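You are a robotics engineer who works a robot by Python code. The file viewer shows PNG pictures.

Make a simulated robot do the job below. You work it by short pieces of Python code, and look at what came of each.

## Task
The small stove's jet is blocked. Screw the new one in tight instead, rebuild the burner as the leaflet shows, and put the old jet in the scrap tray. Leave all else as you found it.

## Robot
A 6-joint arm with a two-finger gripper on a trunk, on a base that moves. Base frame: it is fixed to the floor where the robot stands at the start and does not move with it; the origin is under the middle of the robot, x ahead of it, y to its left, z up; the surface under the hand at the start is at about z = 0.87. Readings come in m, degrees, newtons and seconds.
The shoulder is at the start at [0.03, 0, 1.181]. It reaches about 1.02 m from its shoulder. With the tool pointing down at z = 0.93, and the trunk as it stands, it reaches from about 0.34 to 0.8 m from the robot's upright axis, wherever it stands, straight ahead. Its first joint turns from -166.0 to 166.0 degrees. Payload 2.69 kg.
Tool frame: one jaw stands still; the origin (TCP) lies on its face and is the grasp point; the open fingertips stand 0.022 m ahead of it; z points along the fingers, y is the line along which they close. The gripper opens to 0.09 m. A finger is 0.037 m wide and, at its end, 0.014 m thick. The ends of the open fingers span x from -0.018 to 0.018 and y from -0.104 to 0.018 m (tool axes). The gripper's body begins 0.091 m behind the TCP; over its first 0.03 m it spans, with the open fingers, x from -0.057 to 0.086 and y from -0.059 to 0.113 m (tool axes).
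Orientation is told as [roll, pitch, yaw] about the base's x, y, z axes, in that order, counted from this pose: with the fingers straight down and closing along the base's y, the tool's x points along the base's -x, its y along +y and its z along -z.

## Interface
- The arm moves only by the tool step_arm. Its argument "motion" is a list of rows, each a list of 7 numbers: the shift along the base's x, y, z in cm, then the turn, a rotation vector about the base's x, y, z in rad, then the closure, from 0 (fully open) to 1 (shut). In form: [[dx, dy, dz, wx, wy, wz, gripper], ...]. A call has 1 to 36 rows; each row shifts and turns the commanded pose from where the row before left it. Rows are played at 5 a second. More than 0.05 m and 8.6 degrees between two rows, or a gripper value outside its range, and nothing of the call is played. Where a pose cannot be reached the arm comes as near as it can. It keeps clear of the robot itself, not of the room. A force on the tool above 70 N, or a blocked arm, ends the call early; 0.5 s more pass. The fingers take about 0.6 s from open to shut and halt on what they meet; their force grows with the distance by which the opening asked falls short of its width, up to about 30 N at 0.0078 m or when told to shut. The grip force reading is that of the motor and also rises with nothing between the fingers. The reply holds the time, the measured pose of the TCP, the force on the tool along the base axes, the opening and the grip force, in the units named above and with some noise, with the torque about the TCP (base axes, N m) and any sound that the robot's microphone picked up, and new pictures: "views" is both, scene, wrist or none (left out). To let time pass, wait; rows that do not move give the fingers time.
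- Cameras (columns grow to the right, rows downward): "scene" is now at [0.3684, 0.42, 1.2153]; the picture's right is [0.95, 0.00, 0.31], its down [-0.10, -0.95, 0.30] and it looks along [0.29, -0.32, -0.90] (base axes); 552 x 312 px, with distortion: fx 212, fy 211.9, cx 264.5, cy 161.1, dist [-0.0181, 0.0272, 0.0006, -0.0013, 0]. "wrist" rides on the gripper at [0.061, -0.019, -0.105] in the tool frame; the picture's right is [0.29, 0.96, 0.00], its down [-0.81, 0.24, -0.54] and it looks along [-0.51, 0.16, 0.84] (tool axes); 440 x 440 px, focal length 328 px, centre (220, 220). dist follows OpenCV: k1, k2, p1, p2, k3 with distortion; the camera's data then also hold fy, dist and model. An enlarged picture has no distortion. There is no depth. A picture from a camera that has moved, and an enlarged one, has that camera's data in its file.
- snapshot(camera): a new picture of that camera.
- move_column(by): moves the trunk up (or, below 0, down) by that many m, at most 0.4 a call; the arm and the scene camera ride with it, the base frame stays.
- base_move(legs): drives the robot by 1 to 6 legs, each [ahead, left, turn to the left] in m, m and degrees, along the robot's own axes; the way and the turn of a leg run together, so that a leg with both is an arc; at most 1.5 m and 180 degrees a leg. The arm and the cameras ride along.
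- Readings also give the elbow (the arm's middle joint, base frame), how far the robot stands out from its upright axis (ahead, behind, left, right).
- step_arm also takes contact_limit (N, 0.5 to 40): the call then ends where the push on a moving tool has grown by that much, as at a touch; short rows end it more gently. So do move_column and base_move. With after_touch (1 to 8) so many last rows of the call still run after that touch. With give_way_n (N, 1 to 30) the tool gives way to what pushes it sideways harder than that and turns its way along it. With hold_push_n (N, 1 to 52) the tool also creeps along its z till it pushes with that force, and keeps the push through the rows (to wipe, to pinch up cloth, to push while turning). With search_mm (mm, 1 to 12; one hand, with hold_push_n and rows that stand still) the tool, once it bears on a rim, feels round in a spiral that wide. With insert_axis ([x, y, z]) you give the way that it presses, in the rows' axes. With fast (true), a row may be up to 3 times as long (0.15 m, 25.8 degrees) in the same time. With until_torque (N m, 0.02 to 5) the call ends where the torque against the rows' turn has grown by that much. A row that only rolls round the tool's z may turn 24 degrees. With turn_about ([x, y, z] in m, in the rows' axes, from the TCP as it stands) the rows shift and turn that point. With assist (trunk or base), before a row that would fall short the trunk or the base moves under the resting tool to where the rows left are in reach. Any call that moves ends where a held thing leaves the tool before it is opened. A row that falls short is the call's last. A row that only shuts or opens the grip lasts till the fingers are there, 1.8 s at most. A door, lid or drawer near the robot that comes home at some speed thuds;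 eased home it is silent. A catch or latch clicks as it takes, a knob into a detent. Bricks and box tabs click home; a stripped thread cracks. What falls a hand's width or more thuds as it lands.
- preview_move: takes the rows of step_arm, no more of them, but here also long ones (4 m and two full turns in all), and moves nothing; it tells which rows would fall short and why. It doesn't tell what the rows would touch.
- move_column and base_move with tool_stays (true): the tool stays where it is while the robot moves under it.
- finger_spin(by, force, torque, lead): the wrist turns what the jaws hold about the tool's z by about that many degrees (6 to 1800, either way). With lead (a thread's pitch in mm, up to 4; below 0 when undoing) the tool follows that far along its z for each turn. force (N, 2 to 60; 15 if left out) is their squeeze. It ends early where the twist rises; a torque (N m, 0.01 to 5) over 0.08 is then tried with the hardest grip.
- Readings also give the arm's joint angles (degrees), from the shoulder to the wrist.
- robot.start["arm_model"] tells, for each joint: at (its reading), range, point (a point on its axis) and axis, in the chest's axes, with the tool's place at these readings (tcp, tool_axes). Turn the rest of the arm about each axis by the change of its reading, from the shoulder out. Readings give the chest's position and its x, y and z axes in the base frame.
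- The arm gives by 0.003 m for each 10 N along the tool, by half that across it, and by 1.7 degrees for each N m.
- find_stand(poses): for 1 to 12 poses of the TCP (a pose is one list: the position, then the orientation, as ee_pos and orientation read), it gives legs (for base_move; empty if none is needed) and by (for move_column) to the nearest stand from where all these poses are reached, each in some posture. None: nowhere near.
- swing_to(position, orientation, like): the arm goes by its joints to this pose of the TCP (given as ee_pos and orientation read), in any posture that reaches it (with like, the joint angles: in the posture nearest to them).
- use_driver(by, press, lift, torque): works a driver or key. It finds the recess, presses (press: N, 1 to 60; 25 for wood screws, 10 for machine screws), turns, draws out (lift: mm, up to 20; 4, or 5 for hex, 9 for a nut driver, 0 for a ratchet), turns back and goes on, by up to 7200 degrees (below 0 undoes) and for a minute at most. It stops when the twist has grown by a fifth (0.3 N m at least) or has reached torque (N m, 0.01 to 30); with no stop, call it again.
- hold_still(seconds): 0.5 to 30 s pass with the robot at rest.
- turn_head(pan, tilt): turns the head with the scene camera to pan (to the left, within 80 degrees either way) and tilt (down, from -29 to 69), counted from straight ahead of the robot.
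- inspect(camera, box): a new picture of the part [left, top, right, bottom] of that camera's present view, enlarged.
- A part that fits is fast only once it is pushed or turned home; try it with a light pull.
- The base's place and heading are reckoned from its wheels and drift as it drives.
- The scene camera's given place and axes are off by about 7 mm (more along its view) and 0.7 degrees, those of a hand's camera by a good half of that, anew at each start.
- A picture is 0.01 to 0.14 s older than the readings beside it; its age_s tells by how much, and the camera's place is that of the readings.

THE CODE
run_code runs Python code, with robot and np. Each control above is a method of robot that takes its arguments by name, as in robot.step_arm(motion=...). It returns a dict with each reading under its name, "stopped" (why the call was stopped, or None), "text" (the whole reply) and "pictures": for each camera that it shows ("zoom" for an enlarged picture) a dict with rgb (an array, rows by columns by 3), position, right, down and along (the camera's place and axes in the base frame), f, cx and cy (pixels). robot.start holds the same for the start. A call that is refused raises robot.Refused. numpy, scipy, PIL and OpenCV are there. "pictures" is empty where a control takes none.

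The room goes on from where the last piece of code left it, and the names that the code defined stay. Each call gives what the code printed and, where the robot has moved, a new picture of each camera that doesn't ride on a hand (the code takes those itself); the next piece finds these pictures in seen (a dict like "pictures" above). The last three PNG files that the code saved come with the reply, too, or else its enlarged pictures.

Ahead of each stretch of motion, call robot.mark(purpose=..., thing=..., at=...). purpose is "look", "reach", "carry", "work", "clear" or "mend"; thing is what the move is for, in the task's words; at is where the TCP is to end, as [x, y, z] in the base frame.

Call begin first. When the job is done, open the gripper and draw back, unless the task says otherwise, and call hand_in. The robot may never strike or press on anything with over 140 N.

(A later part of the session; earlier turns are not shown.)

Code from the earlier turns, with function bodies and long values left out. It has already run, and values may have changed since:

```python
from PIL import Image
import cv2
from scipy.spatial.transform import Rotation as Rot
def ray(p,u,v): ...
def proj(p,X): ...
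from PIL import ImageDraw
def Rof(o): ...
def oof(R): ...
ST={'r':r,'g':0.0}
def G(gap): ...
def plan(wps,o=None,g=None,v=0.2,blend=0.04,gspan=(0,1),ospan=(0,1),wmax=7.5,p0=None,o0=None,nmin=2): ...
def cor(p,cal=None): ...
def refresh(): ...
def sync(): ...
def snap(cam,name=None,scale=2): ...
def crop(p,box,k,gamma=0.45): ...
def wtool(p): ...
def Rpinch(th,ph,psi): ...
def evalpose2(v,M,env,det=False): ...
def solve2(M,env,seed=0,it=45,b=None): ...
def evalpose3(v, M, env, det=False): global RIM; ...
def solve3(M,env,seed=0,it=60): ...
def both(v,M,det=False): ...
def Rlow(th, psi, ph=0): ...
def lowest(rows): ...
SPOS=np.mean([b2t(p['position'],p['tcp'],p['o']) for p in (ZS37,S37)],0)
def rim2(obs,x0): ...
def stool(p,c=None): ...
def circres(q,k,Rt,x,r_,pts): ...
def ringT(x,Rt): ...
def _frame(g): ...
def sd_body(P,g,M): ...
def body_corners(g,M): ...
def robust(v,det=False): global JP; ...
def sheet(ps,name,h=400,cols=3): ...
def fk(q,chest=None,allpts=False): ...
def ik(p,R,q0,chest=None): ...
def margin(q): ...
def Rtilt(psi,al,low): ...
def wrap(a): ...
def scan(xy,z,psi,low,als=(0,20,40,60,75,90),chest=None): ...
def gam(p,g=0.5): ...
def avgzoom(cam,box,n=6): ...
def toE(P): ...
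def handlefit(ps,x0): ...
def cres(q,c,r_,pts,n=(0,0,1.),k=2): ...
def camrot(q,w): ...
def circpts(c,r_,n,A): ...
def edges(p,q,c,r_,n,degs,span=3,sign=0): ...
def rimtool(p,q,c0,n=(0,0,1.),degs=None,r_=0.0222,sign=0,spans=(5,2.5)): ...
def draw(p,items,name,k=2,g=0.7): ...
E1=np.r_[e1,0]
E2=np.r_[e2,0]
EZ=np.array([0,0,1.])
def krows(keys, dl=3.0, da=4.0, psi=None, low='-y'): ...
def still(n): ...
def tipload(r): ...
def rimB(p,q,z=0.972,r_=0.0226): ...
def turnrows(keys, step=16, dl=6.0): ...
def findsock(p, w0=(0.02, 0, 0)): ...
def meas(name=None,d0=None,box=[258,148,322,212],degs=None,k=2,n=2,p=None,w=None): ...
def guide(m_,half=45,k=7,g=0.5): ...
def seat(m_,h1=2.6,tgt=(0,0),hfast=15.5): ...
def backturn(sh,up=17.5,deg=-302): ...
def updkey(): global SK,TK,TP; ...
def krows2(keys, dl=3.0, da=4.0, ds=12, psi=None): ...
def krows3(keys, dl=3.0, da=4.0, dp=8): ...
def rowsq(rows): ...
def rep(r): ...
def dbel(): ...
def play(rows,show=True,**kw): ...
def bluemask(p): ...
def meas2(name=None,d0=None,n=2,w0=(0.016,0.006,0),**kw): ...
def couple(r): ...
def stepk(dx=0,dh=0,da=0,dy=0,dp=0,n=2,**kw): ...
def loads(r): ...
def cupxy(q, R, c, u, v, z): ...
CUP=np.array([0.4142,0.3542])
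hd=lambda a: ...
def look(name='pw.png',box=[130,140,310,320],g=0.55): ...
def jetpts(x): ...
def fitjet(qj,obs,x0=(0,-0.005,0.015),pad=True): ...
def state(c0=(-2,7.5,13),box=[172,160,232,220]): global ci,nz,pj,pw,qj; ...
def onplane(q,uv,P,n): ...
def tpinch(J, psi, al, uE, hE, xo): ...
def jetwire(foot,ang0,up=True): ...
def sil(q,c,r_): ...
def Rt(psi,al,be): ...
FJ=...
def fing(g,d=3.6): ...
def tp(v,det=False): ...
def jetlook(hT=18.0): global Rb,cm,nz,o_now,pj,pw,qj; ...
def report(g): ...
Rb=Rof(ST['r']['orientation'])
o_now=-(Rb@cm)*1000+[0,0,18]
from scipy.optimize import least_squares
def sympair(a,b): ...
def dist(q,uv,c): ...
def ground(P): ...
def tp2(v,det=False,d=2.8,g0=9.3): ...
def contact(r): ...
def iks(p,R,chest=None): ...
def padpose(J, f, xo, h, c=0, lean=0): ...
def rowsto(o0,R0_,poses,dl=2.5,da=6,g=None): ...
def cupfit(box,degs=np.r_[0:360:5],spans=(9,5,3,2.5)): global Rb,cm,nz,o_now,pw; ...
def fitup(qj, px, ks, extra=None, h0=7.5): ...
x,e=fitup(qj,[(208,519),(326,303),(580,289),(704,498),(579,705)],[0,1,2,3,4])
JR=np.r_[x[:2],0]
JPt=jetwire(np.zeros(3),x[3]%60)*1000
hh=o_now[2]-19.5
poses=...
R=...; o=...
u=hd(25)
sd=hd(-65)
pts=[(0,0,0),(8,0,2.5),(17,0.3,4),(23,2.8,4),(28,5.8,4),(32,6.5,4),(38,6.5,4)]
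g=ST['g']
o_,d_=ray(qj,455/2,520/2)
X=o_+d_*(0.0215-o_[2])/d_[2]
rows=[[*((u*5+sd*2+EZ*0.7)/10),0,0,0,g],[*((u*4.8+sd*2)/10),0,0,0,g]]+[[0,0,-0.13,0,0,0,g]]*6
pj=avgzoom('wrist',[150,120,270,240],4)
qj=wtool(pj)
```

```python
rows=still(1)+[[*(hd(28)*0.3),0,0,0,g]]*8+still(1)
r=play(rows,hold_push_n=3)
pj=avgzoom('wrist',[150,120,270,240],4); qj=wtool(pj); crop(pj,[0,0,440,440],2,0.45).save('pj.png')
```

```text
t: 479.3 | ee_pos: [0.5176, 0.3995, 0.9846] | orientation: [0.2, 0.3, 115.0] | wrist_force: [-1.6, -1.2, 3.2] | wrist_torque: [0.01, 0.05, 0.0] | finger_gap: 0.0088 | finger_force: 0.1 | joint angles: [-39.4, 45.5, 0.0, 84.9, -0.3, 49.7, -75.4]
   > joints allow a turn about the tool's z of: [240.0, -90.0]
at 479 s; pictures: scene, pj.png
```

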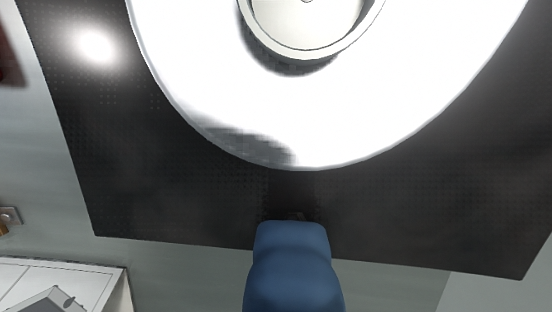

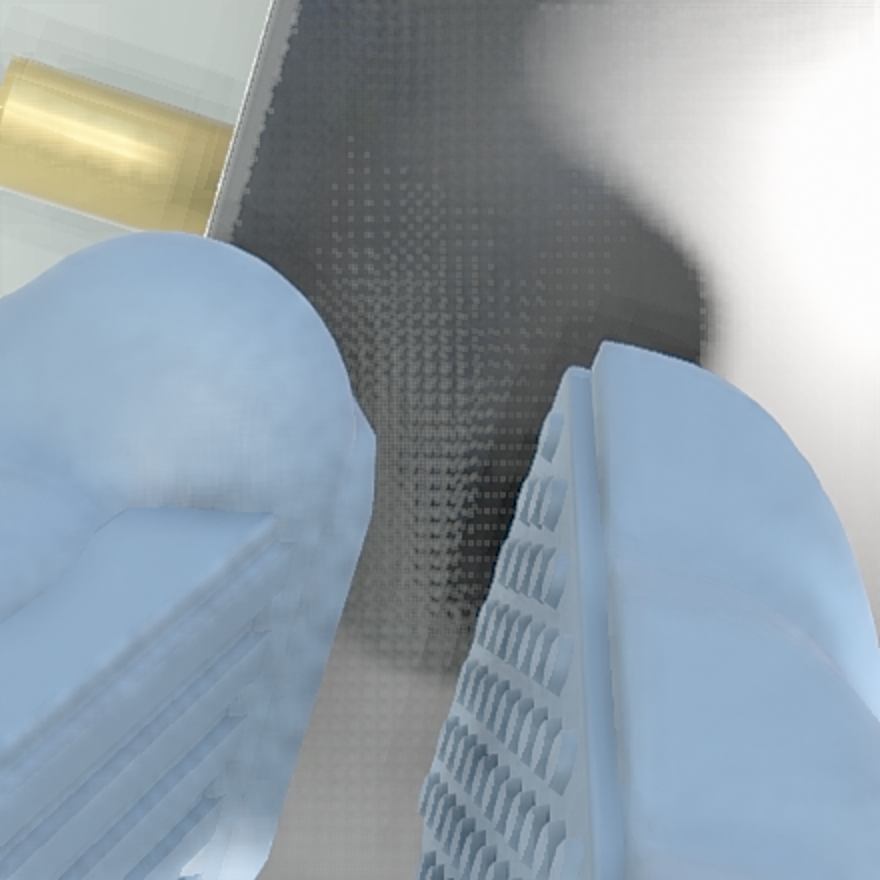

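```python
ps=avgzoom('scene',[255,195,335,240],4); crop(ps,[0,0,ps['rgb'].shape[1],ps['rgb'].shape[0]],2,0.45).save('ps0.png')
robot.mark(purpose='clear',thing='old jet',at=[0.52,0.40,1.0])
r=play([[0,0,0.2,0,0,0,g],[0,0,0.3,0,0,0,g],[*(hd(25)*0.1+[0,0,0.5]),0,0,0,g],[*(hd(25)*0.3+[0,0,0.5]),0,0,0,g]]+still(1))
ps=avgzoom('scene',[245,175,345,232],4); crop(ps,[0,0,ps['rgb'].shape[1],ps['rgb'].shape[0]],2,0.45).save('ps.png')
```

```text
t: 480.4 | ee_pos: [0.5202, 0.4019, 0.9989] | orientation: [0.1, 0.3, 115.0] | wrist_force: [1.0, -0.3, -0.4] | wrist_torque: [0.04, -0.02, 0.01] | finger_gap: 0.0088 | finger_force: 0.0 | joint angles: [-39.3, 44.7, 0.0, 84.0, -0.3, 51.3, -75.5]
   > joints allow a turn about the tool's z of: [240.0, -90.0]
at 480 s; pictures: scene, ps0.png, ps.png
```

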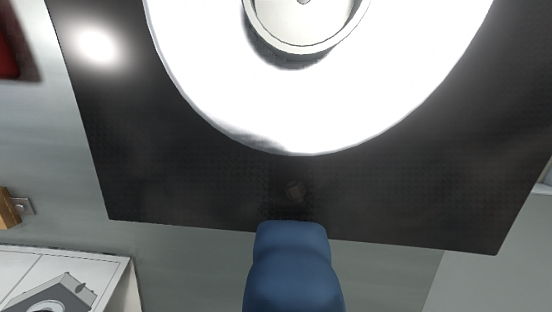

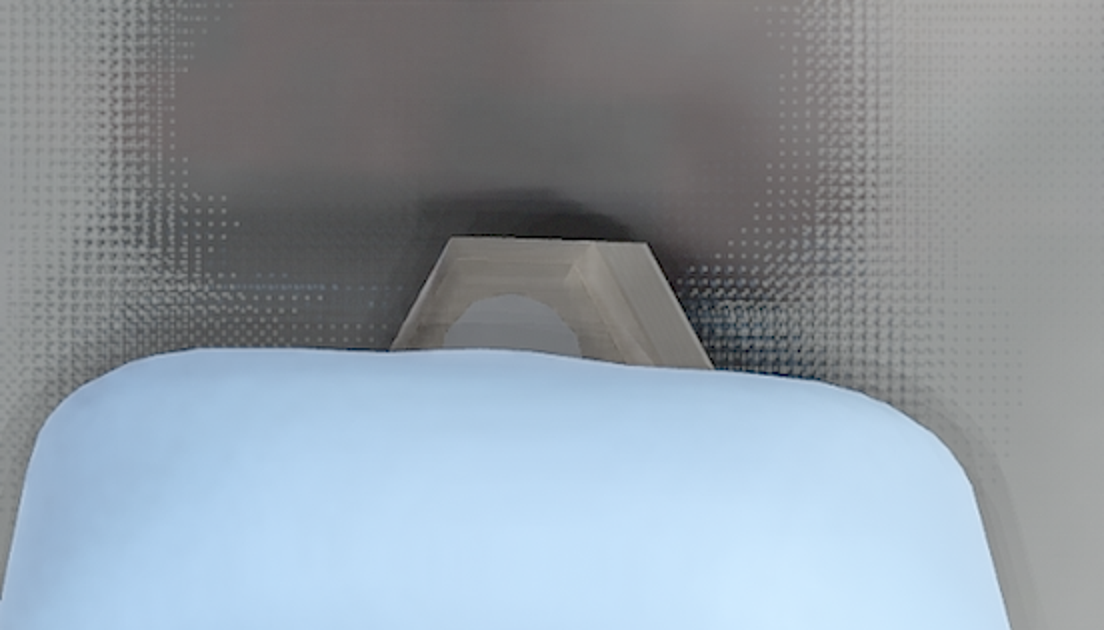

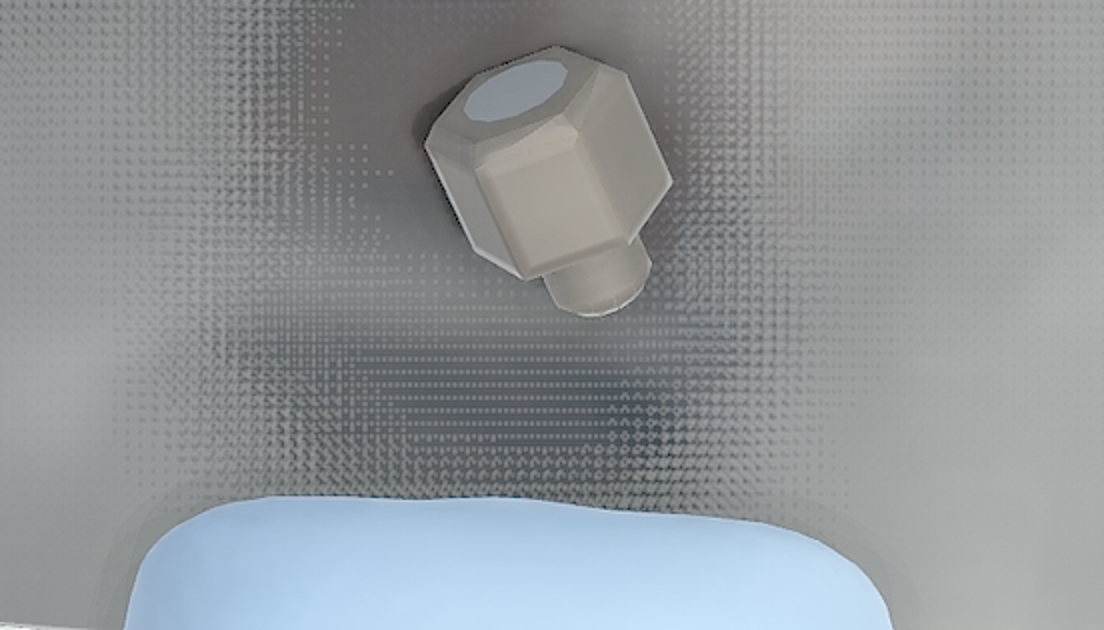

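```python
Rb=Rof(ST['r']['orientation']); p0=np.array(ST['r']['ee_pos']); p0=(p0+ps['tcp'])/2
qs=stool(ps); S=snap('scene'); qS=stool(S)
def gnd(q,uv,z):
    o,d=ray(q,*uv); o=p0+Rb@o; d=Rb@d; X=o+d*(z-o[2])/d[2]; v=X-np.r_[CUP,z]; return X.round(4),round(v@E1*1000,1),round(v@E2*1000,1)
print('jet head',gnd(qs,(550/2,170/2),0.956)); print('shank',gnd(qs,(600/2,290/2),0.956))
for uv in [(108,218),(250,231),(340,240),(496,255)]: print('edge',gnd(qS,uv,0.951))
for uv in [(300,155),(220,134),(390,130)]: print('lip',gnd(qS,uv,0.960))
```

```text
jet head (array([0.5047, 0.3968, 0.956 ]), np.float64(99.9), np.float64(2.1))
shank (array([0.5101, 0.4029, 0.956 ]), np.float64(107.4), np.float64(5.4))
edge (array([0.5921, 0.2879, 0.951 ]), np.float64(135.5), np.float64(-132.9))
edge (array([0.5503, 0.3857, 0.951 ]), np.float64(137.1), np.float64(-26.6))
edge (array([0.5262, 0.4435, 0.951 ]), np.float64(138.7), np.float64(36.1))
edge (array([0.4873, 0.5316, 0.951 ]), np.float64(138.9), np.float64(132.4))
lip (array([0.482 , 0.3875, 0.96  ]), np.float64(75.5), np.float64(2.8))
lip (array([0.4913, 0.3425, 0.96  ]), np.float64(65.7), np.float64(-42.0))
lip (array([0.4492, 0.4218, 0.96  ]), np.float64(59.4), np.float64(47.5))
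at 480 s; pictures: none, as the robot has not moved
```

```python
robot.mark(purpose='carry',thing='old jet: lay it aside at the back edge of the stove',at=[0.517,0.401,0.9745])
c=ST['cmd'].copy(); act=p0
def at(R_,e2,z): return np.r_[CUP,0]+E1*R_/1000+E2*e2/1000+[0,0,z]+(c-act)*[1,1,0]
rows=plan([at(90.5,2,0.996),at(90.5,2,0.9745)],None,None,v=0.024,blend=0.009,p0=ST['cmd'],o0=oof(ST['cmdR']))
r=play(rows[:5]); 
r=play(rows[5:],contact_limit=4)
if not r['stopped']:
    r=play([[*(E1*0.47),0,0,0,g]]*5+still(1),contact_limit=4)
pj=avgzoom('wrist',[150,120,270,240],4); qj=wtool(pj); crop(pj,[0,0,440,440],2,0.45).save('pj.png')
v=np.array(r['ee_pos'])-np.r_[CUP,0]; print(v@E1,v@E2)
```

```text
t: 481.7 | ee_pos: [0.5052, 0.3964, 0.9965] | orientation: [-0.1, 0.2, 115.0] | wrist_force: [-0.1, 0.1, 0.6] | wrist_torque: [0.01, -0.01, 0.02] | finger_gap: 0.0088 | finger_force: 0.1 | joint angles: [-40.0, 42.9, 0.0, 88.0, -0.3, 49.0, -74.8]
   > joints allow a turn about the tool's z of: [240.0, -90.0]
t: 483.4 | ee_pos: [0.4959, 0.395, 0.9732] | orientation: [0.0, 0.1, 115.0] | wrist_force: [-0.8, -0.2, 0.1] | wrist_torque: [0.0, -0.04, -0.01] | finger_gap: 0.0088 | finger_force: 0.2 | joint angles: [-40.3, 44.0, 0.0, 89.9, -0.3, 46.0, -74.5]
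   > joints allow a turn about the tool's z of: [240.0, -90.0]
t: 484.8 | ee_pos: [0.5177, 0.4045, 0.9746] | orientation: [0.2, 0.2, 115.0] | wrist_force: [-0.1, 0.3, -0.6] | wrist_torque: [0.0, -0.01, 0.0] | finger_gap: 0.0088 | finger_force: 0.0 | joint angles: [-39.7, 46.6, 0.0, 84.5, -0.3, 48.9, -75.1]
   > joints allow a turn about the tool's z of: [240.0, -90.0]
0.11501080801272197 0.0038540939610774987
at 485 s; pictures: scene, pj.png
```

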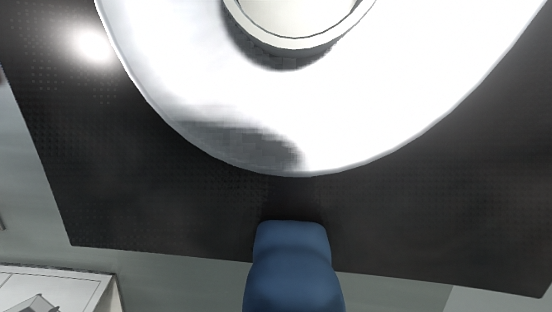

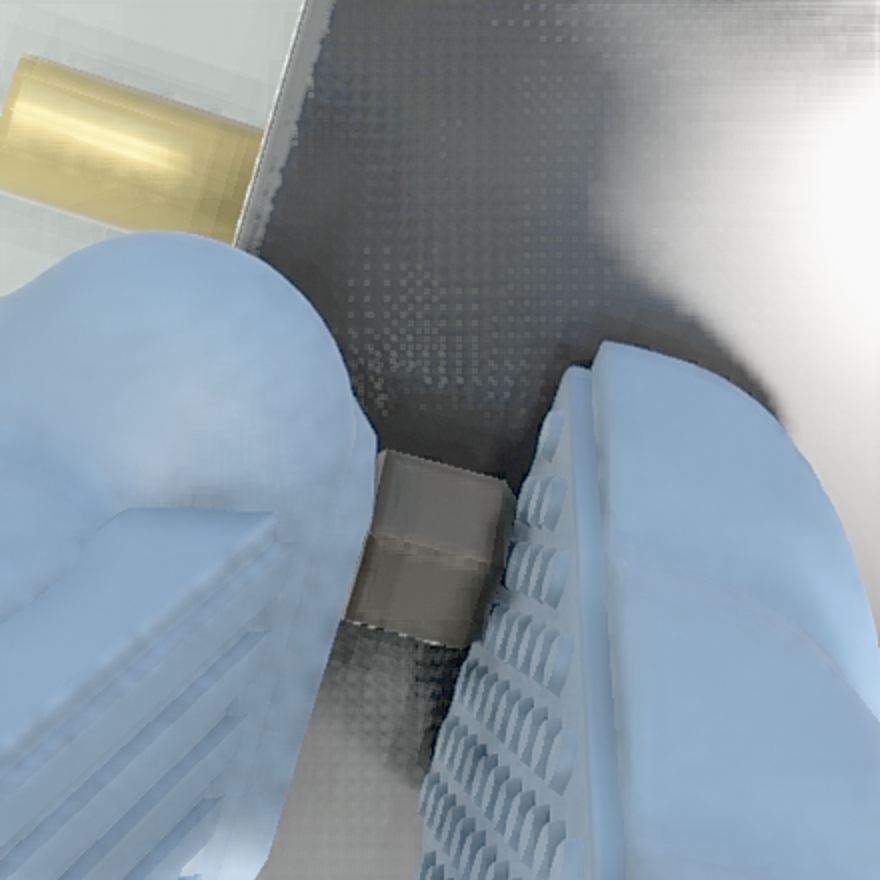

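```python
crop(ps,[190,10,360,170],5,0.45).save('a.png')
big=[(425,147),(478,166),(578,135),(628,74)]; bot=[(474,250),(524,279),(629,244),(672,183)]; top=[(443,130),(483,144),(560,113),(600,68)]
def jm(x):
    R=Rot.from_rotvec(x[3:6]).as_matrix(); a=np.radians([0,60,120,180])*x[9]; h=np.c_[np.cos(a),np.sin(a),0*a]
    return np.r_[h*5.774+[0,0,x[6]],h*5.774,h*x[8]+[0,0,x[6]+x[7]]]@R.T+x[:3]
o_,d_=ray(qs,275,85); X0=(o_+d_*0.13)*1000; res=[]
for sg in (1,-1):
    for s_ in range(12):
        s=least_squares(lambda x:(proj(qs,jm(np.r_[x,sg])/1000)*2-np.array(big+bot+top)).ravel(),np.r_[X0,Rot.random(random_state=s_).as_rotvec(),6.5,1,4.6]); res.append((s.cost,s.x,sg))
res.sort(key=lambda t:t[0])
for c_,x_,sg in res[:3]: print(round(c_,1),x_.round(2),sg,'base z',(p0+Rb@x_[:3]/1000).round(4))
```

```text
31.7 [-5.5  14.99 39.56 -1.5   0.33 -0.34  6.82  0.77  4.52] 1 base z [0.5053 0.3983 0.9591]
31.7 [-5.5  14.99 39.56 -1.5   0.33 -0.34  6.82  0.77  4.52] 1 base z [0.5053 0.3983 0.9591]
31.7 [-5.5  14.99 39.56 -1.5   0.33 -0.34  6.82  0.77  4.52] 1 base z [0.5053 0.3983 0.9591]
at 485 s; pictures: a.png
```

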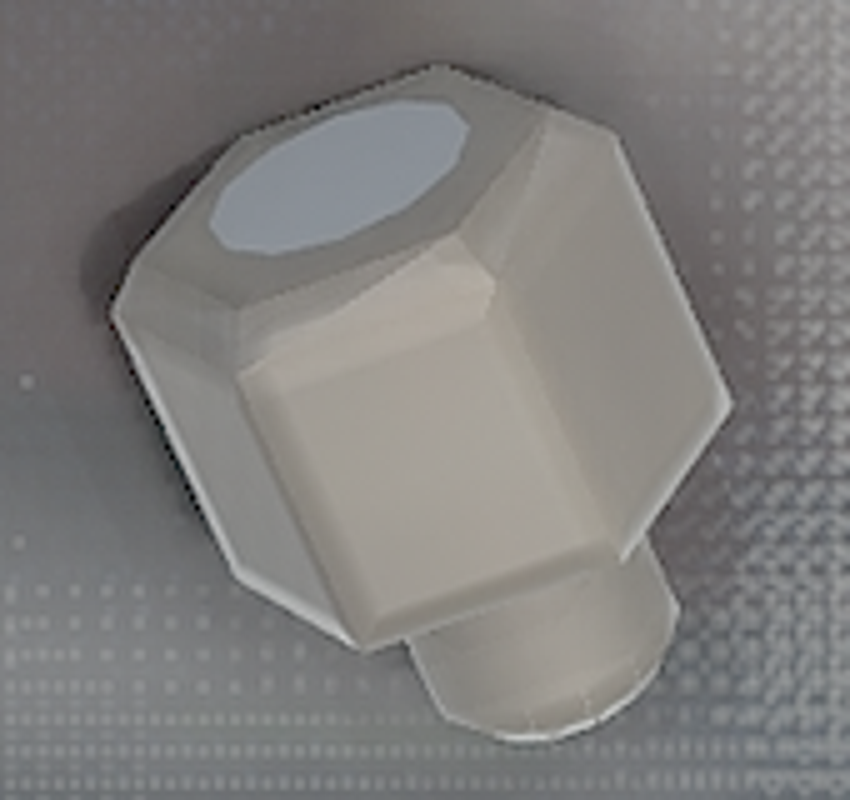

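```python
def ortho(p,z,x0=0.38,x1=0.86,y0=-0.25,y1=0.40,res=0.0006,q=None):
    q=cor(p) if q is None else q
    xs_=np.arange(x1,x0,-res); ys_=np.arange(y1,y0,-res); X,Y=np.meshgrid(xs_,ys_,indexing='ij'); P=np.c_[X.ravel(),Y.ravel(),np.full(X.size,z)]
    uv=proj(q,P).astype(np.float32); ok=((P-q['position'])@q['along'])>0.02; uv[~ok]=-1
    im=cv2.remap(np.asarray(p['rgb']).astype(np.uint8),uv[:,0].reshape(X.shape),uv[:,1].reshape(X.shape),cv2.INTER_CUBIC); im=Image.fromarray(im); d=ImageDraw.Draw(im)
    for x_ in np.arange(0.4,x1,0.05): d.line([0,(x1-x_)/res,im.width,(x1-x_)/res],fill=(0,200,0)); d.text((2,(x1-x_)/res),'%.2f'%x_,fill='blue')
    for y_ in np.arange(-0.25,y1,0.05): d.line([(y1-y_)/res,0,(y1-y_)/res,im.height],fill=(0,200,0)); d.text(((y1-y_)/res+2,2),'%.2f'%y_,fill='blue')
    return im
for n_,z in (('S10',0.894),('S53',0.894),('S14',0.92)):
    try: ortho(globals()[n_],z).save(n_+'.png')
    except Exception as e: print(n_,e)
```

```text
at 485 s; pictures: S10.png, S53.png, S14.png
```

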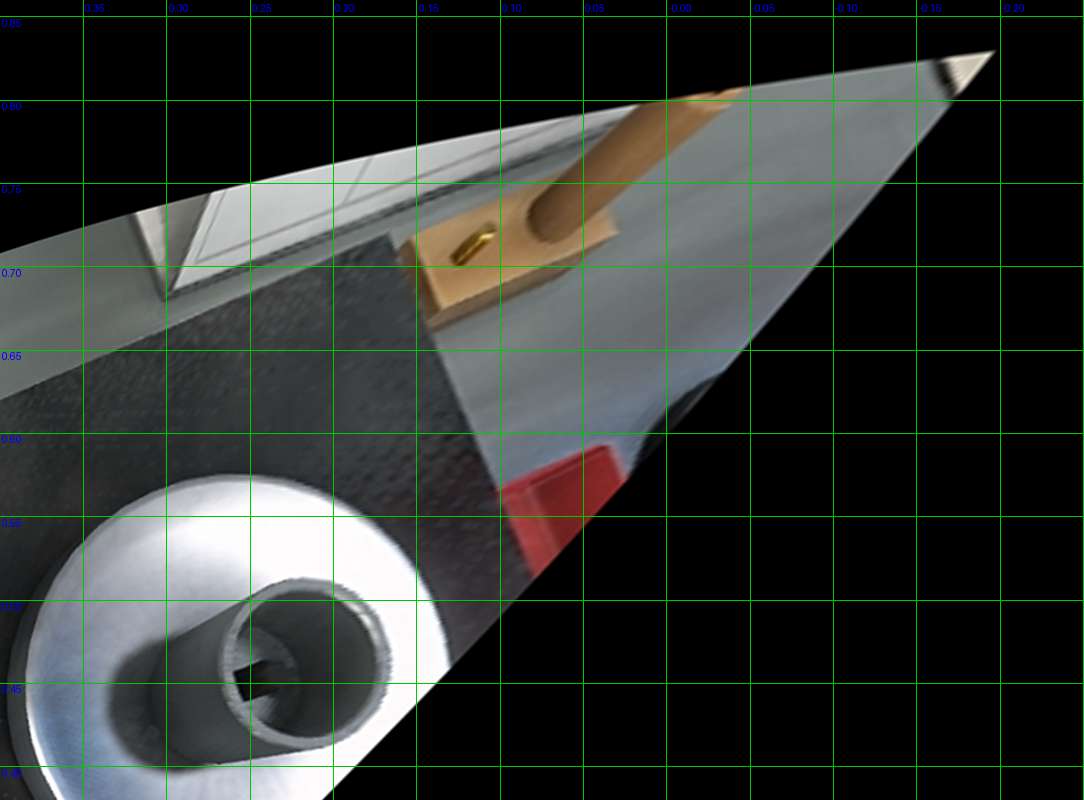

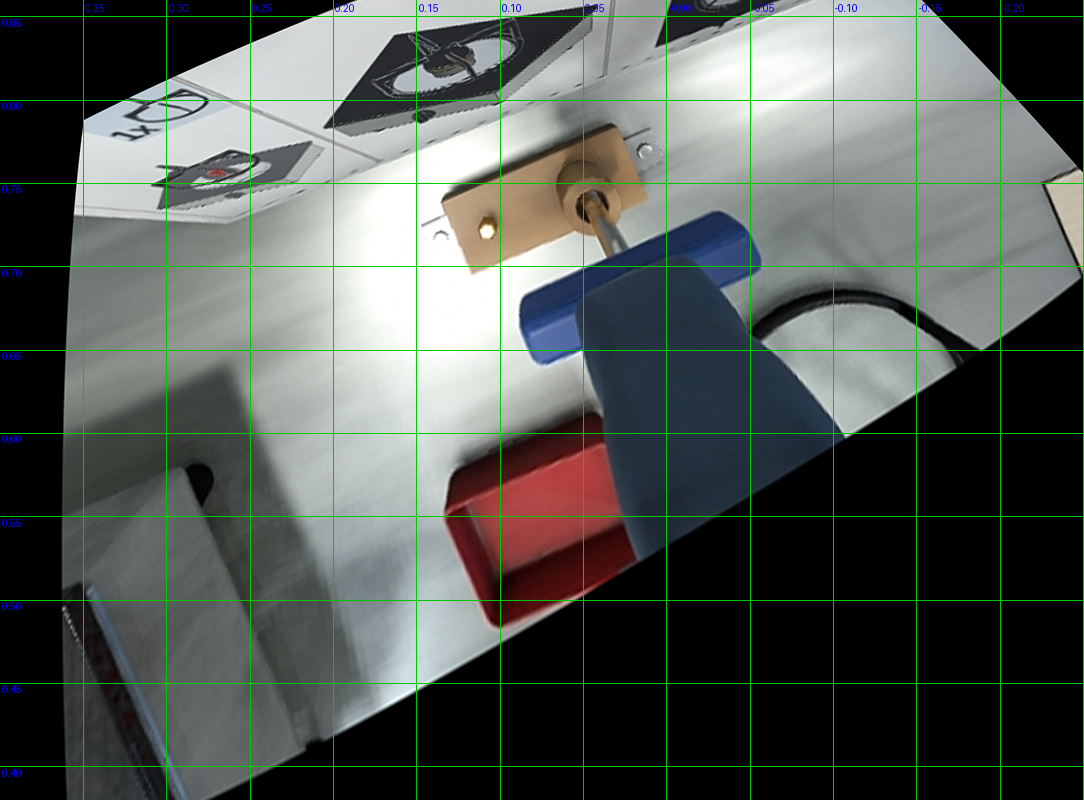

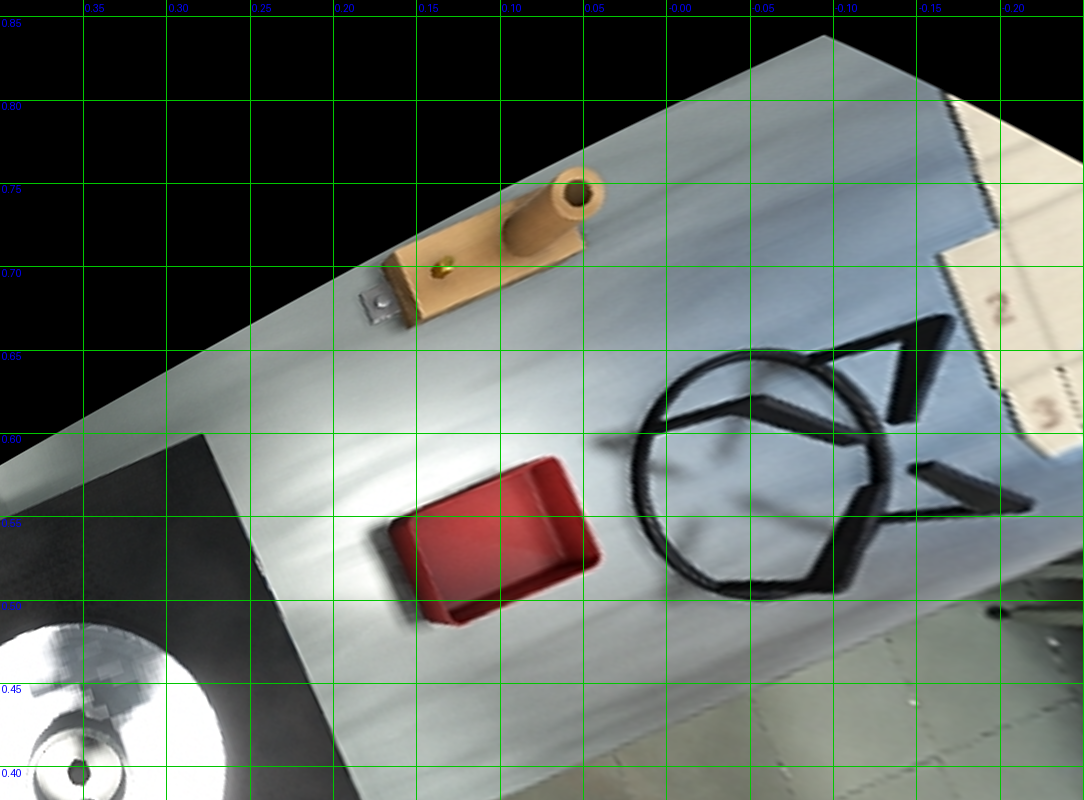

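```python
BT=0.8863; NJ0=np.array([0.7209,0.1076,BT])
def cpose(J0,R,psi,hc,c=0.0,fw=-1.0,g=10.3,w=5.75):
    # TCP for a corner pinch: sphere centre hc above the jet's foot, fw ahead of its axis, pad c from the jet
    S=np.array([-11,-g-7,1+0.25*(g-10)])
    Am=np.array([EZ,hd(psi),R[:,1]]); b=np.array([hc-(R@S)[2],fw-(R@S)@hd(psi),w+c+6.8*R[2,1]])
    return J0+np.linalg.solve(Am,b)/1000
PSI=-15; RG=Rlow(72,PSI,7); pG=cpose(NJ0,RG,PSI,9.7); print(pG,oof(RG),((NJ0+[0,0,0.0068]-pG)@RG*1000).round(1))
pHv=cpose(NJ0,RG,PSI,9.7+17,c=3)
ang=np.radians(np.r_[0:360:20])
CYL=np.array([[0.058*np.cos(a),0.058*np.sin(a),z] for a in ang for z in np.r_[-0.091:-0.29:-0.02]])
CAMS=np.array([[x,y,z] for x in(-0.04,0,0.04) for y in(0.06,0.125) for z in(-0.05,-0.11,-0.17)]+[[0.086,y,z] for y in(-0.045,0.01) for z in (-0.09,-0.15)])
FING=np.array([[x,y,z] for x in(-0.018,0.018) for y in(-0.045,0,0.02) for z in(0.02,-0.03,-0.09)])
HP=np.vstack([CYL,CAMS,FING])
def clear(p,R):
    P=p+HP@R.T; v=P-np.r_[CUP,0]; a,b=v@E1,v@E2
    def box(lo,hi,Q): d=np.maximum(np.array(lo)-Q,Q-np.array(hi)); return (np.linalg.norm(np.maximum(d,0),axis=1)+np.minimum(d.max(1),0)).min()
    Q=np.c_[a,b,P[:,2]]; j=NJ0-np.r_[CUP,0]; ja,jb=j@E1,j@E2
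    return dict(stove=box([-.135,-.135,.87],[.137,.135,.961],Q),cup=box([-.027,-.027,.9],[.027,.027,.972],Q),crown=(np.hypot(np.maximum(np.hypot(P[:,0]-.294,P[:,1]-.399)-.03,0),np.maximum(P[:,2]-.986,0))).min(),
      tray=box([ja-.22,jb-.018,.87],[ja-.143,jb+.091,.894],Q),key=min(box([ja-.01,jb-.115,.972],[ja+.01,jb-.01,.997],Q),box([ja-.016,jb-.079,.88],[ja+.016,jb-.046,.975],Q)),
      leaflet=box([ja+.066,jb-.2,.87],[ja+.2,jb+.17,1.12],Q),counter=P[:,2].min()-0.872)
def audit(rows,p=None,R=None):
    p=ST['cmd'].copy() if p is None else p.copy(); R=ST['cmdR'].copy() if R is None else R; out=[]
    for w_ in rows:
        p=p+np.array(w_[:3])/100; R=Rot.from_rotvec(w_[3:6]).as_matrix()@R; out.append(clear(p,R))
    for k in out[0]: print('%8s'%k,' '.join('%4d'%(o[k]*1000) for o in out))
print({k:round(v*1000) for k,v in clear(pG,RG).items()})
c=ST['cmd']
rows=plan([c-E1*0.002+[0,0,0.07],[0.63,0.20,1.04],pHv-hd(PSI)*0.05+[0,0,0.045],pHv],oof(RG),G(0.0165),v=0.17,blend=0.05,p0=c,o0=oof(ST['cmdR']),ospan=(0.14,0.86),gspan=(0.2,0.6),wmax=8)
print(len(rows)); audit(rows); Q=rowsq(rows); print(Q.round(0)[::2])
print(robot.preview_move(motion=[[float(x) for x in q] for q in rows])['text'])
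```

```text
[0.7212 0.1035 0.9088] [  21.6699   70.7289 -174.4402] [-14.8  -5.7   3.4]
{'stove': 7, 'cup': 112, 'crown': 222, 'tray': 13, 'key': 12, 'leaflet': 19, 'counter': 8}
19
   stove    0   14   36   56   59   56   54   53   58   72   85   77   65   55   37   23   16   14   16
     cup   59   66   71   81   85   94  108  117  132  135  139  136  124  107   94   99  107  112  114
   crown   78   87  104  126  138  155  178  207  226  228  219  201  180  172  178  194  208  217  222
    tray  259  263  267  260  239  217  199  184  168  153  141  126  108   87   61   44   35   30   28
     key  288  292  296  292  287  268  237  207  177  148  119   92   66   43   23    8   18   14   11
 leaflet  129  130  127  116  106   98   94   79   67   62   60   58   58   57   53   43   31   23   19
 counter   88  103  124  145  148  145  143  142  141  139  135  125  111   92   73   54   39   29   25
[[ -40.   46.    0.   84.   -0.   50.  -75.]
 [ -39.   43.    0.   84.   -0.   53.  -75.]
 [ -38.   39.    0.   86.  -10.   53.  -76.]
 [ -38.   38.    0.   92.  -28.   48.  -72.]
 [ -36.   37.    0.  100.  -50.   43.  -64.]
 [ -33.   37.    0.  107.  -79.   41.  -48.]
 [ -29.   42.    0.  113. -110.   46.  -28.]
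 [ -24.   51.    0.  115. -134.   60.  -17.]
 [ -20.   57.    0.  110. -139.   61.  -17.]
 [ -19.   59.    0.  106. -140.   61.  -17.]]
every row is in reach
at 485 s; pictures: scene
```

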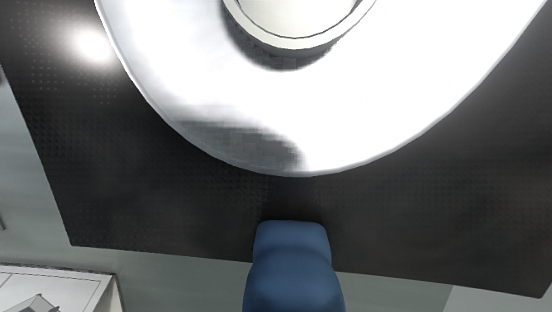

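```python
PSI=-12; RG=Rlow(72,PSI,7); pG=cpose(NJ0,RG,PSI,9.7); pHv=cpose(NJ0,RG,PSI,9.7+17,c=3)
print({k:round(v*1000) for k,v in clear(pG,RG).items()},SPOS)
c=ST['cmd']
rows=plan([c-E1*0.003+[0,0,0.07],[0.61,0.20,1.03],pHv-hd(PSI)*0.06+[0,0,0.03],pHv],oof(RG),G(0.0165),v=0.17,blend=0.05,p0=c,o0=oof(ST['cmdR']),ospan=(0.14,0.84),gspan=(0.2,0.6),wmax=8)
audit(rows); pv=robot.preview_move(motion=[[float(x) for x in q] for q in rows])['text']; print(pv)
if 'every row' in pv:
    robot.mark(purpose='reach',thing='new jet',at=[float(v) for v in pG.round(4)])
    r=play(rows+[[0,0,0,0,0,0,rows[-1][6]]]); print(ST['cmd'],refresh())
    w=snap('wrist','w.png',2)
```

```text
{'stove': 16, 'cup': 121, 'crown': 227, 'tray': 12, 'key': 13, 'leaflet': 20, 'counter': 8} [ 0.0094  0.0802 -0.062 ]
   stove    0   12   32   53   57   54   50   47   48   54   63   71   56   49   37   23   20   18   22   22
     cup   59   66   69   77   80   84   99  106  121  120  124  124  119  106   94   95  105  114  120  122
   crown   78   85  100  121  132  145  166  192  210  212  206  193  173  162  164  179  198  213  222  227
    tray  259  262  267  263  243  220  199  182  166  147  132  120  104   85   65   39   31   28   26   25
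     key  288  291  296  292  288  278  249  220  192  164  138  112   88   67   47   27   17   21   15   11
 leaflet  129  130  128  119  111  105  101   94   83   78   77   75   74   72   69   61   47   34   25   20
 counter   88  101  120  142  146  143  139  136  134  132  127  119  107   90   73   57   43   33   27   25
every row is in reach
t: 489.3 | ee_pos: [0.7223, 0.1036, 0.9242] | orientation: [22.1, 70.2, -171.2] | wrist_force: [-0.5, -0.8, -1.0] | wrist_torque: [-0.01, -0.01, 0.01] | finger_gap: 0.0155 | finger_force: 0.1 | joint angles: [-18.6, 59.1, 0.0, 107.1, -143.6, 60.6, -16.1]
   > joints allow a turn about the tool's z of: [180.0, -150.0]
[0.7212 0.1026 0.9258] (array([0.7218, 0.1032, 0.9234]), array([  21.9077,   70.1625, -171.1194]))
at 489 s; pictures: scene, w.png
```

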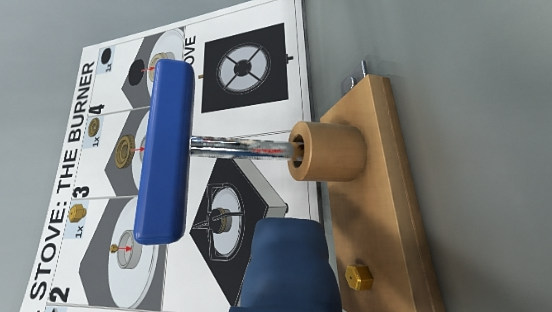

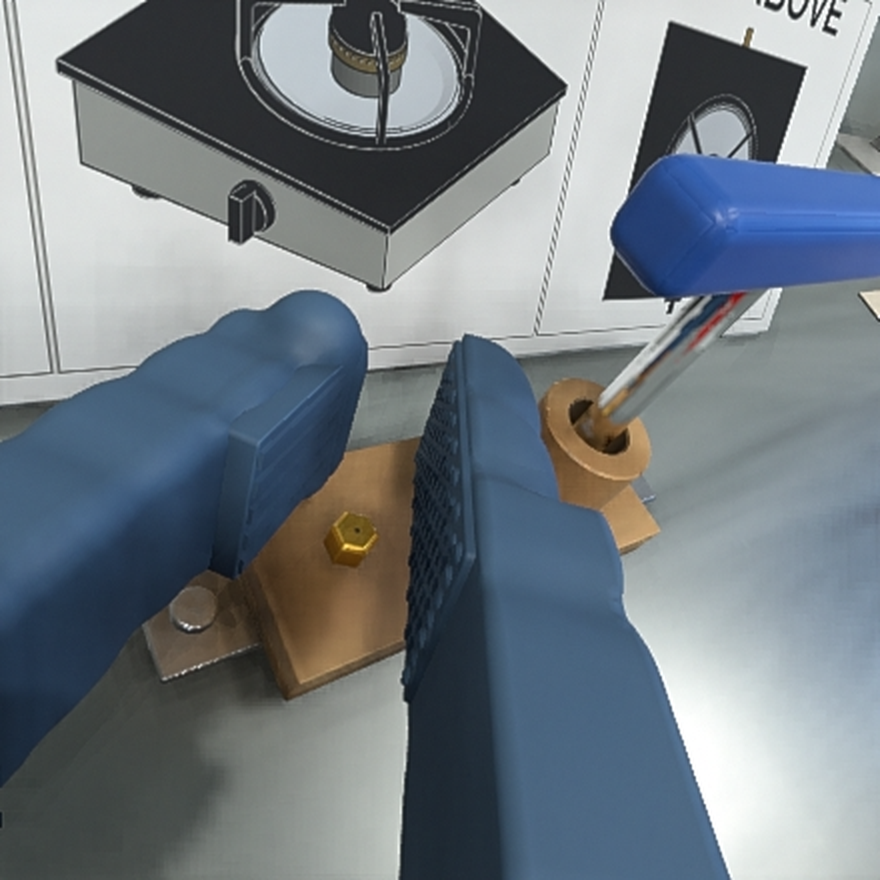

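```python
pa=avgzoom('wrist',[150,245,200,295],5); crop(pa,[0,0,440,440],2,0.7).save('a.png'); qa=wtool(pa)
pb=avgzoom('scene',[322,255,398,298],5); crop(pb,[0,0,pb['rgb'].shape[1],pb['rgb'].shape[0]],2,0.7).save('b.png'); qb=stool(pb)
print(pb['rgb'].shape)
```

```text
(315, 552, 3)
at 489 s; pictures: a.png, b.png
```

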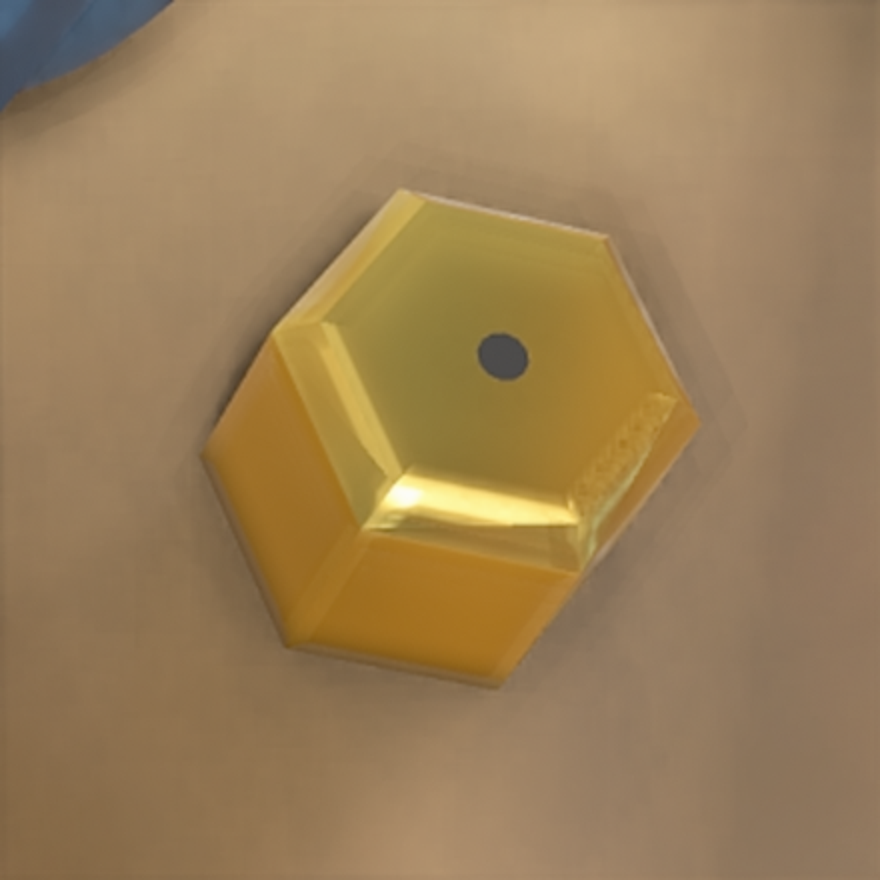

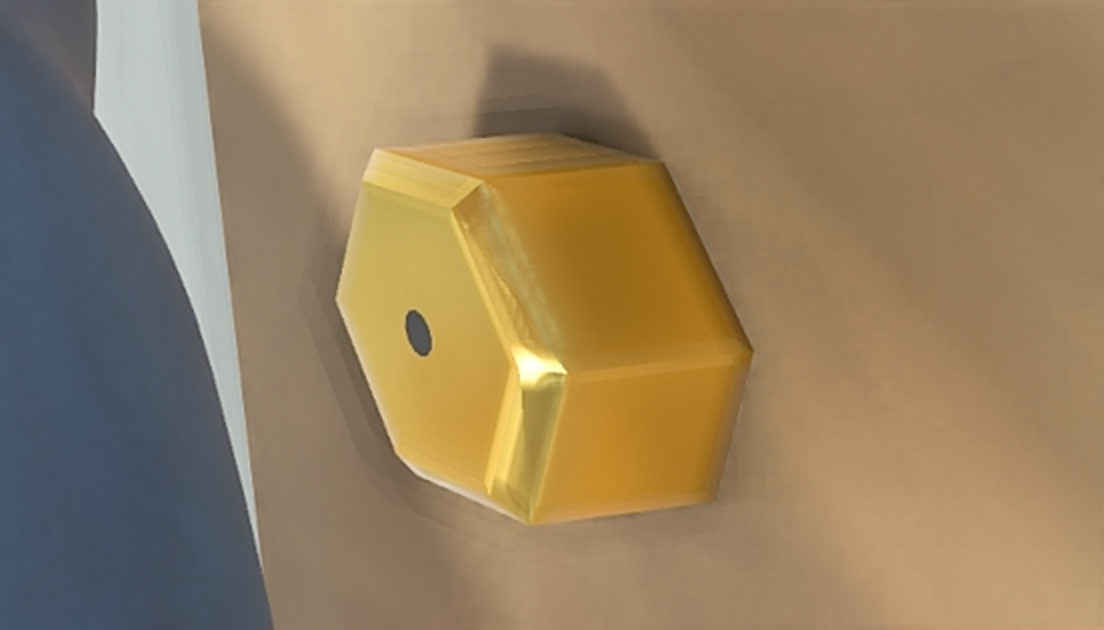

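```python
def tri2(qa,ua,qb,ub):
    o1,d1=ray(qa,*ua); o2,d2=ray(qb,*ub); t=np.linalg.lstsq(np.c_[d1,-d2],o2-o1,rcond=None)[0]; a,b=o1+d1*t[0],o2+d2*t[1]; return (a+b)*500,np.linalg.norm(a-b)*1000
print('orifice',tri2(qa,(503/2,357/2),qb,(419/2,333/2)))
Rb=Rof(ST['r']['orientation'])
oa={(0,1):(273,332),(1,1):(361,529),(2,1):(582,572),(3,1):(699,423),(0,0):(201,455),(1,0):(285,646),(2,0):(500,688)}
ob={(1,1):(532,526),(2,1):(570,374),(3,1):(483,180),(4,1):(378,149),(1,0):(717,499),(2,0):(753,350),(3,0):(663,162)}
def hexP(x,keys,sg):
    a=np.radians(x[3]+sg*60*np.array([k[0] for k in keys])); return x[:3]+np.c_[x[5]*np.cos(a),x[5]*np.sin(a),x[4]*np.array([k[1] for k in keys])]@Rb
for sg in (1,-1):
    s=least_squares(lambda x:np.r_[(proj(qa,hexP(x,oa,sg)/1000)*2-np.array(list(oa.values()))).ravel(),(proj(qb,hexP(x,ob,sg)/1000)*2-np.array(list(ob.values()))).ravel()],[-35,-10,10,90,6.8,5.77]); print(sg,s.x.round(2),s.x[3]%60,np.abs(s.fun).max().round(1))
    if sg==1: xj=s.x
for nm,q_,o_ in (('w',qa,oa),('s',qb,ob)):
    s=least_squares(lambda x:(proj(q_,hexP(np.r_[x,xj[5]],o_,1)/1000)*2-np.array(list(o_.values()))).ravel(),xj[:5]); print(nm,s.x.round(2),np.abs(s.fun).max().round(1))
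print('foot in base',np.array(ST['r']['ee_pos'])+Rb@xj[:3]/1000); print('wanted foot in tool',((NJ0-pG)@RG*1000).round(1),'hover',((NJ0-pHv)@RG*1000).round(1))
```

```text
orifice (array([-30.4274,  -8.6128,   4.1687]), np.float64(0.11836984485723265))
1 [-38.06  -9.66   6.74  83.98   6.9    5.73] 23.98144208815046 4.1
-1 [-41.38  -9.11   5.31 122.19   8.88   2.47] 2.19341479132396 211.7
w [-38.03  -9.66   6.66  83.7    6.87] 1.4
s [-38.19  -9.93   7.02  84.1    6.96] 3.5
foot in base [0.7172 0.109  0.8842]
wanted foot in tool [-21.2  -6.6   5.5] hover [-37.2  -9.6  10.6]
at 489 s; pictures: none, as the robot has not moved
```

```python
want=(NJ0-cpose(NJ0,RG,PSI,9.7,c=2.0))@RG*1000
dw=Rb@(xj[:3]-want); print(dw)
g=ST['g']
rows=[[*(dw[:2]*0.06),-0.2,0,0,0,g],[*(dw[:2]*0.04),-0.35,0,0,0,g],[0,0,-0.4,0,0,0,g]]
r=play(rows+still(1),contact_limit=3)
def newjet(boxa=None,boxb=None,foot=None,ang=24):
    global pa,pb,qa,qb,Rb
    Rb=Rof(ST['r']['orientation'])
    qw=wtool(snap('wrist')); qS=stool(snap('scene')); c_=(foot+Rb.T@[0,0,4])/1000
    u,v=proj(qw,c_)[0]; pa=avgzoom('wrist',[int(u)-28,int(v)-28,int(u)+28,int(v)+28],4); qa=wtool(pa)
    u,v=proj(qS,c_)[0]; v=min(v,312-24); pb=avgzoom('scene',[int(u)-42,int(v)-24,int(u)+42,int(v)+24],4); qb=stool(pb)
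    Wt=(jetw(ang)@Rb+foot)/1000
    draw(pa,[(proj(qa,Wt),'red')],'a.png',2,0.7); draw(pb,[(proj(qb,Wt),'red')],'b.png',2,0.7)
def jetw(ang0):
    a=np.radians(ang0+np.r_[0:361:60]); hx=np.c_[np.cos(a),np.sin(a),0*a]*5.74; L=[[0,0,8.0]]
    for i in range(6):
        for t in np.linspace(0,1,6): e=hx[i]*(1-t)+hx[i+1]*t; L+=[e+[0,0,6.9],e,hx[i]+[0,0,6.9*t]]
    return np.array(L)
foot=xj[:3]-Rb.T@np.r_[dw[:2],-9.5]; print(foot); newjet(foot=foot)
```

```text
[ -4.242   -0.1619 -16.6151]
t: 490.3 | ee_pos: [0.719, 0.1016, 0.9161] | orientation: [22.1, 70.3, -171.2] | wrist_force: [-0.2, -0.2, 0.6] | wrist_torque: [-0.02, -0.03, -0.04] | finger_gap: 0.0155 | finger_force: 0.0 | joint angles: [-18.6, 60.1, 0.0, 107.3, -143.9, 61.5, -15.3]
   > joints allow a turn about the tool's z of: [180.0, -150.0]
[-27.6968  -9.4796   7.6171]
at 490 s; pictures: scene, a.png, b.png
```

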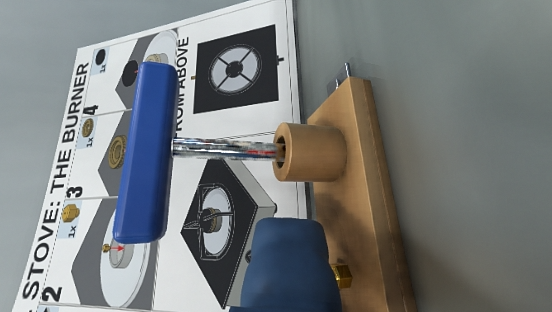

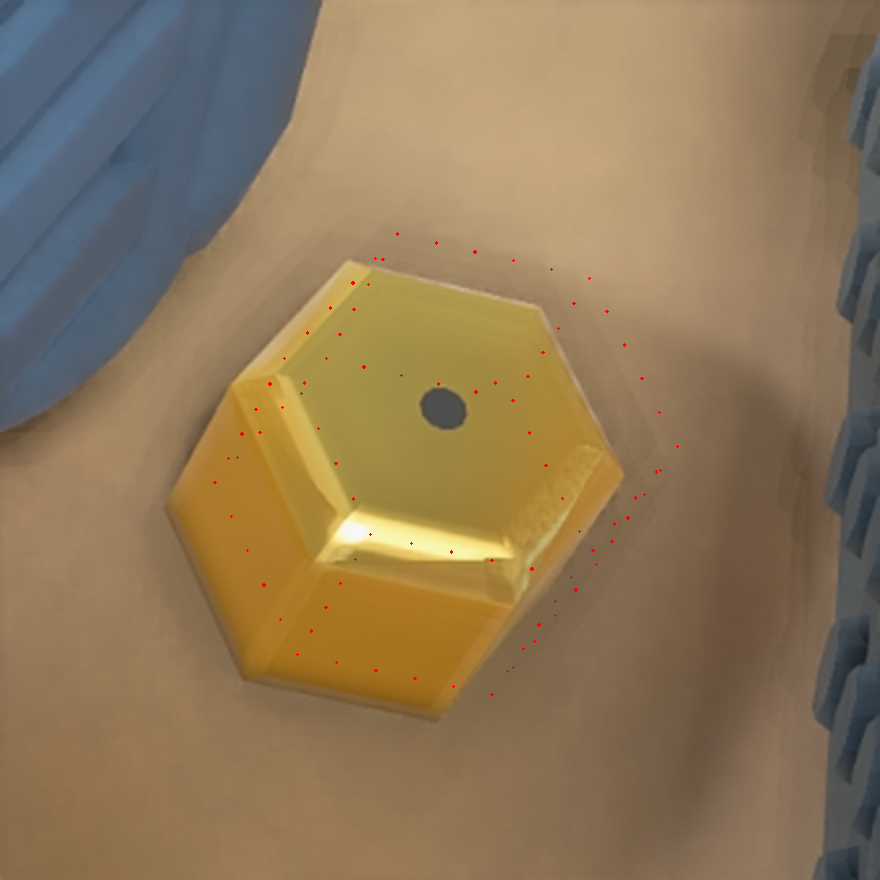

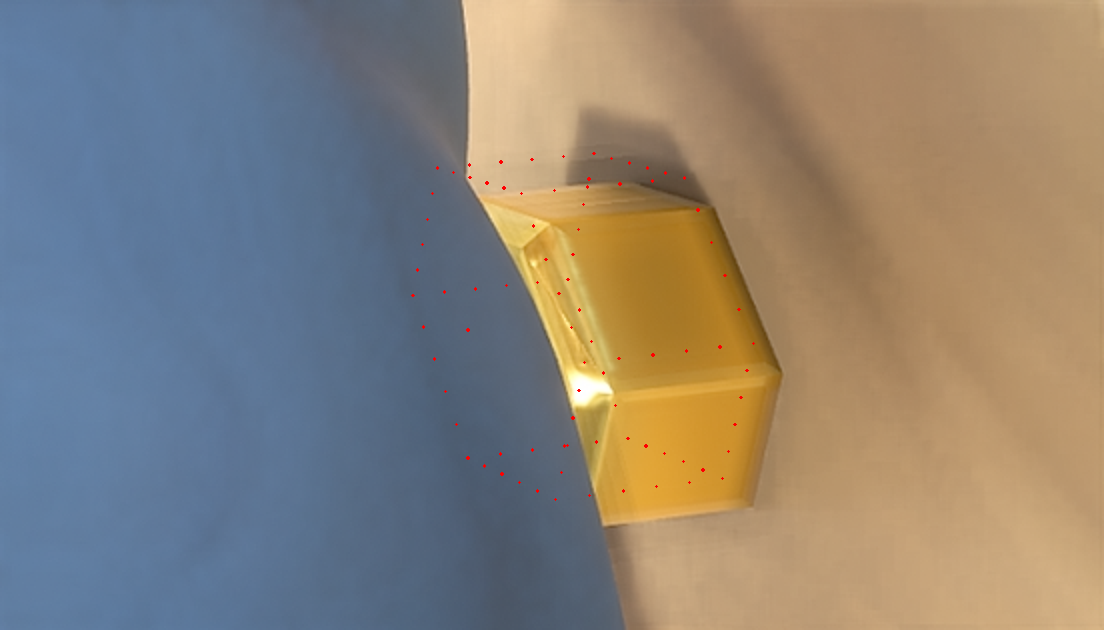

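```python
def jetfix(ua,ub,h=0):
    X,e=tri2(qa,np.array(ua)/2,qb,np.array(ub)/2); return X,e
X,e=jetfix((440,720),(782,372)); print(X,e)
a=np.radians(84+120); foot=X-np.array([5.74*np.cos(a),5.74*np.sin(a),0])@Rb; print('foot',foot)
dw=Rb@(foot-want); print(dw)
rows=[[*(dw[:2]*0.07),-0.15,0,0,0,g],[*(dw[:2]*0.03),-0.2,0,0,0,g]]+[[0,0,-0.16,0,0,0,g]]*6
r=play(rows+still(1),contact_limit=2.5)
foot=want.copy(); newjet(foot=foot)
```

```text
[-30.7623  -7.321    3.2544] 0.12283539934711513
foot [-28.895  -10.6774   7.5201]
[-0.2208  1.1176 -8.3647]
t: 492.2 | ee_pos: [0.718, 0.1026, 0.907] | orientation: [21.8, 70.2, -171.2] | wrist_force: [-0.1, 0.4, -0.4] | wrist_torque: [-0.01, 0.01, -0.02] | finger_gap: 0.0155 | finger_force: 0.0 | joint angles: [-18.8, 61.2, 0.0, 106.7, -143.9, 61.9, -15.0] | stopped: stopped in row 7: the force on the tool changed by as much as was asked; the commanded pose now lies on the row's line, as far along as the tool got
   > joints allow a turn about the tool's z of: [180.0, -150.0]
   > stopped in row 7: the force on the tool changed by as much as was asked; the commanded pose now lies on the row's line, as far along as the tool got
at 492 s; pictures: scene, a.png, b.png
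```

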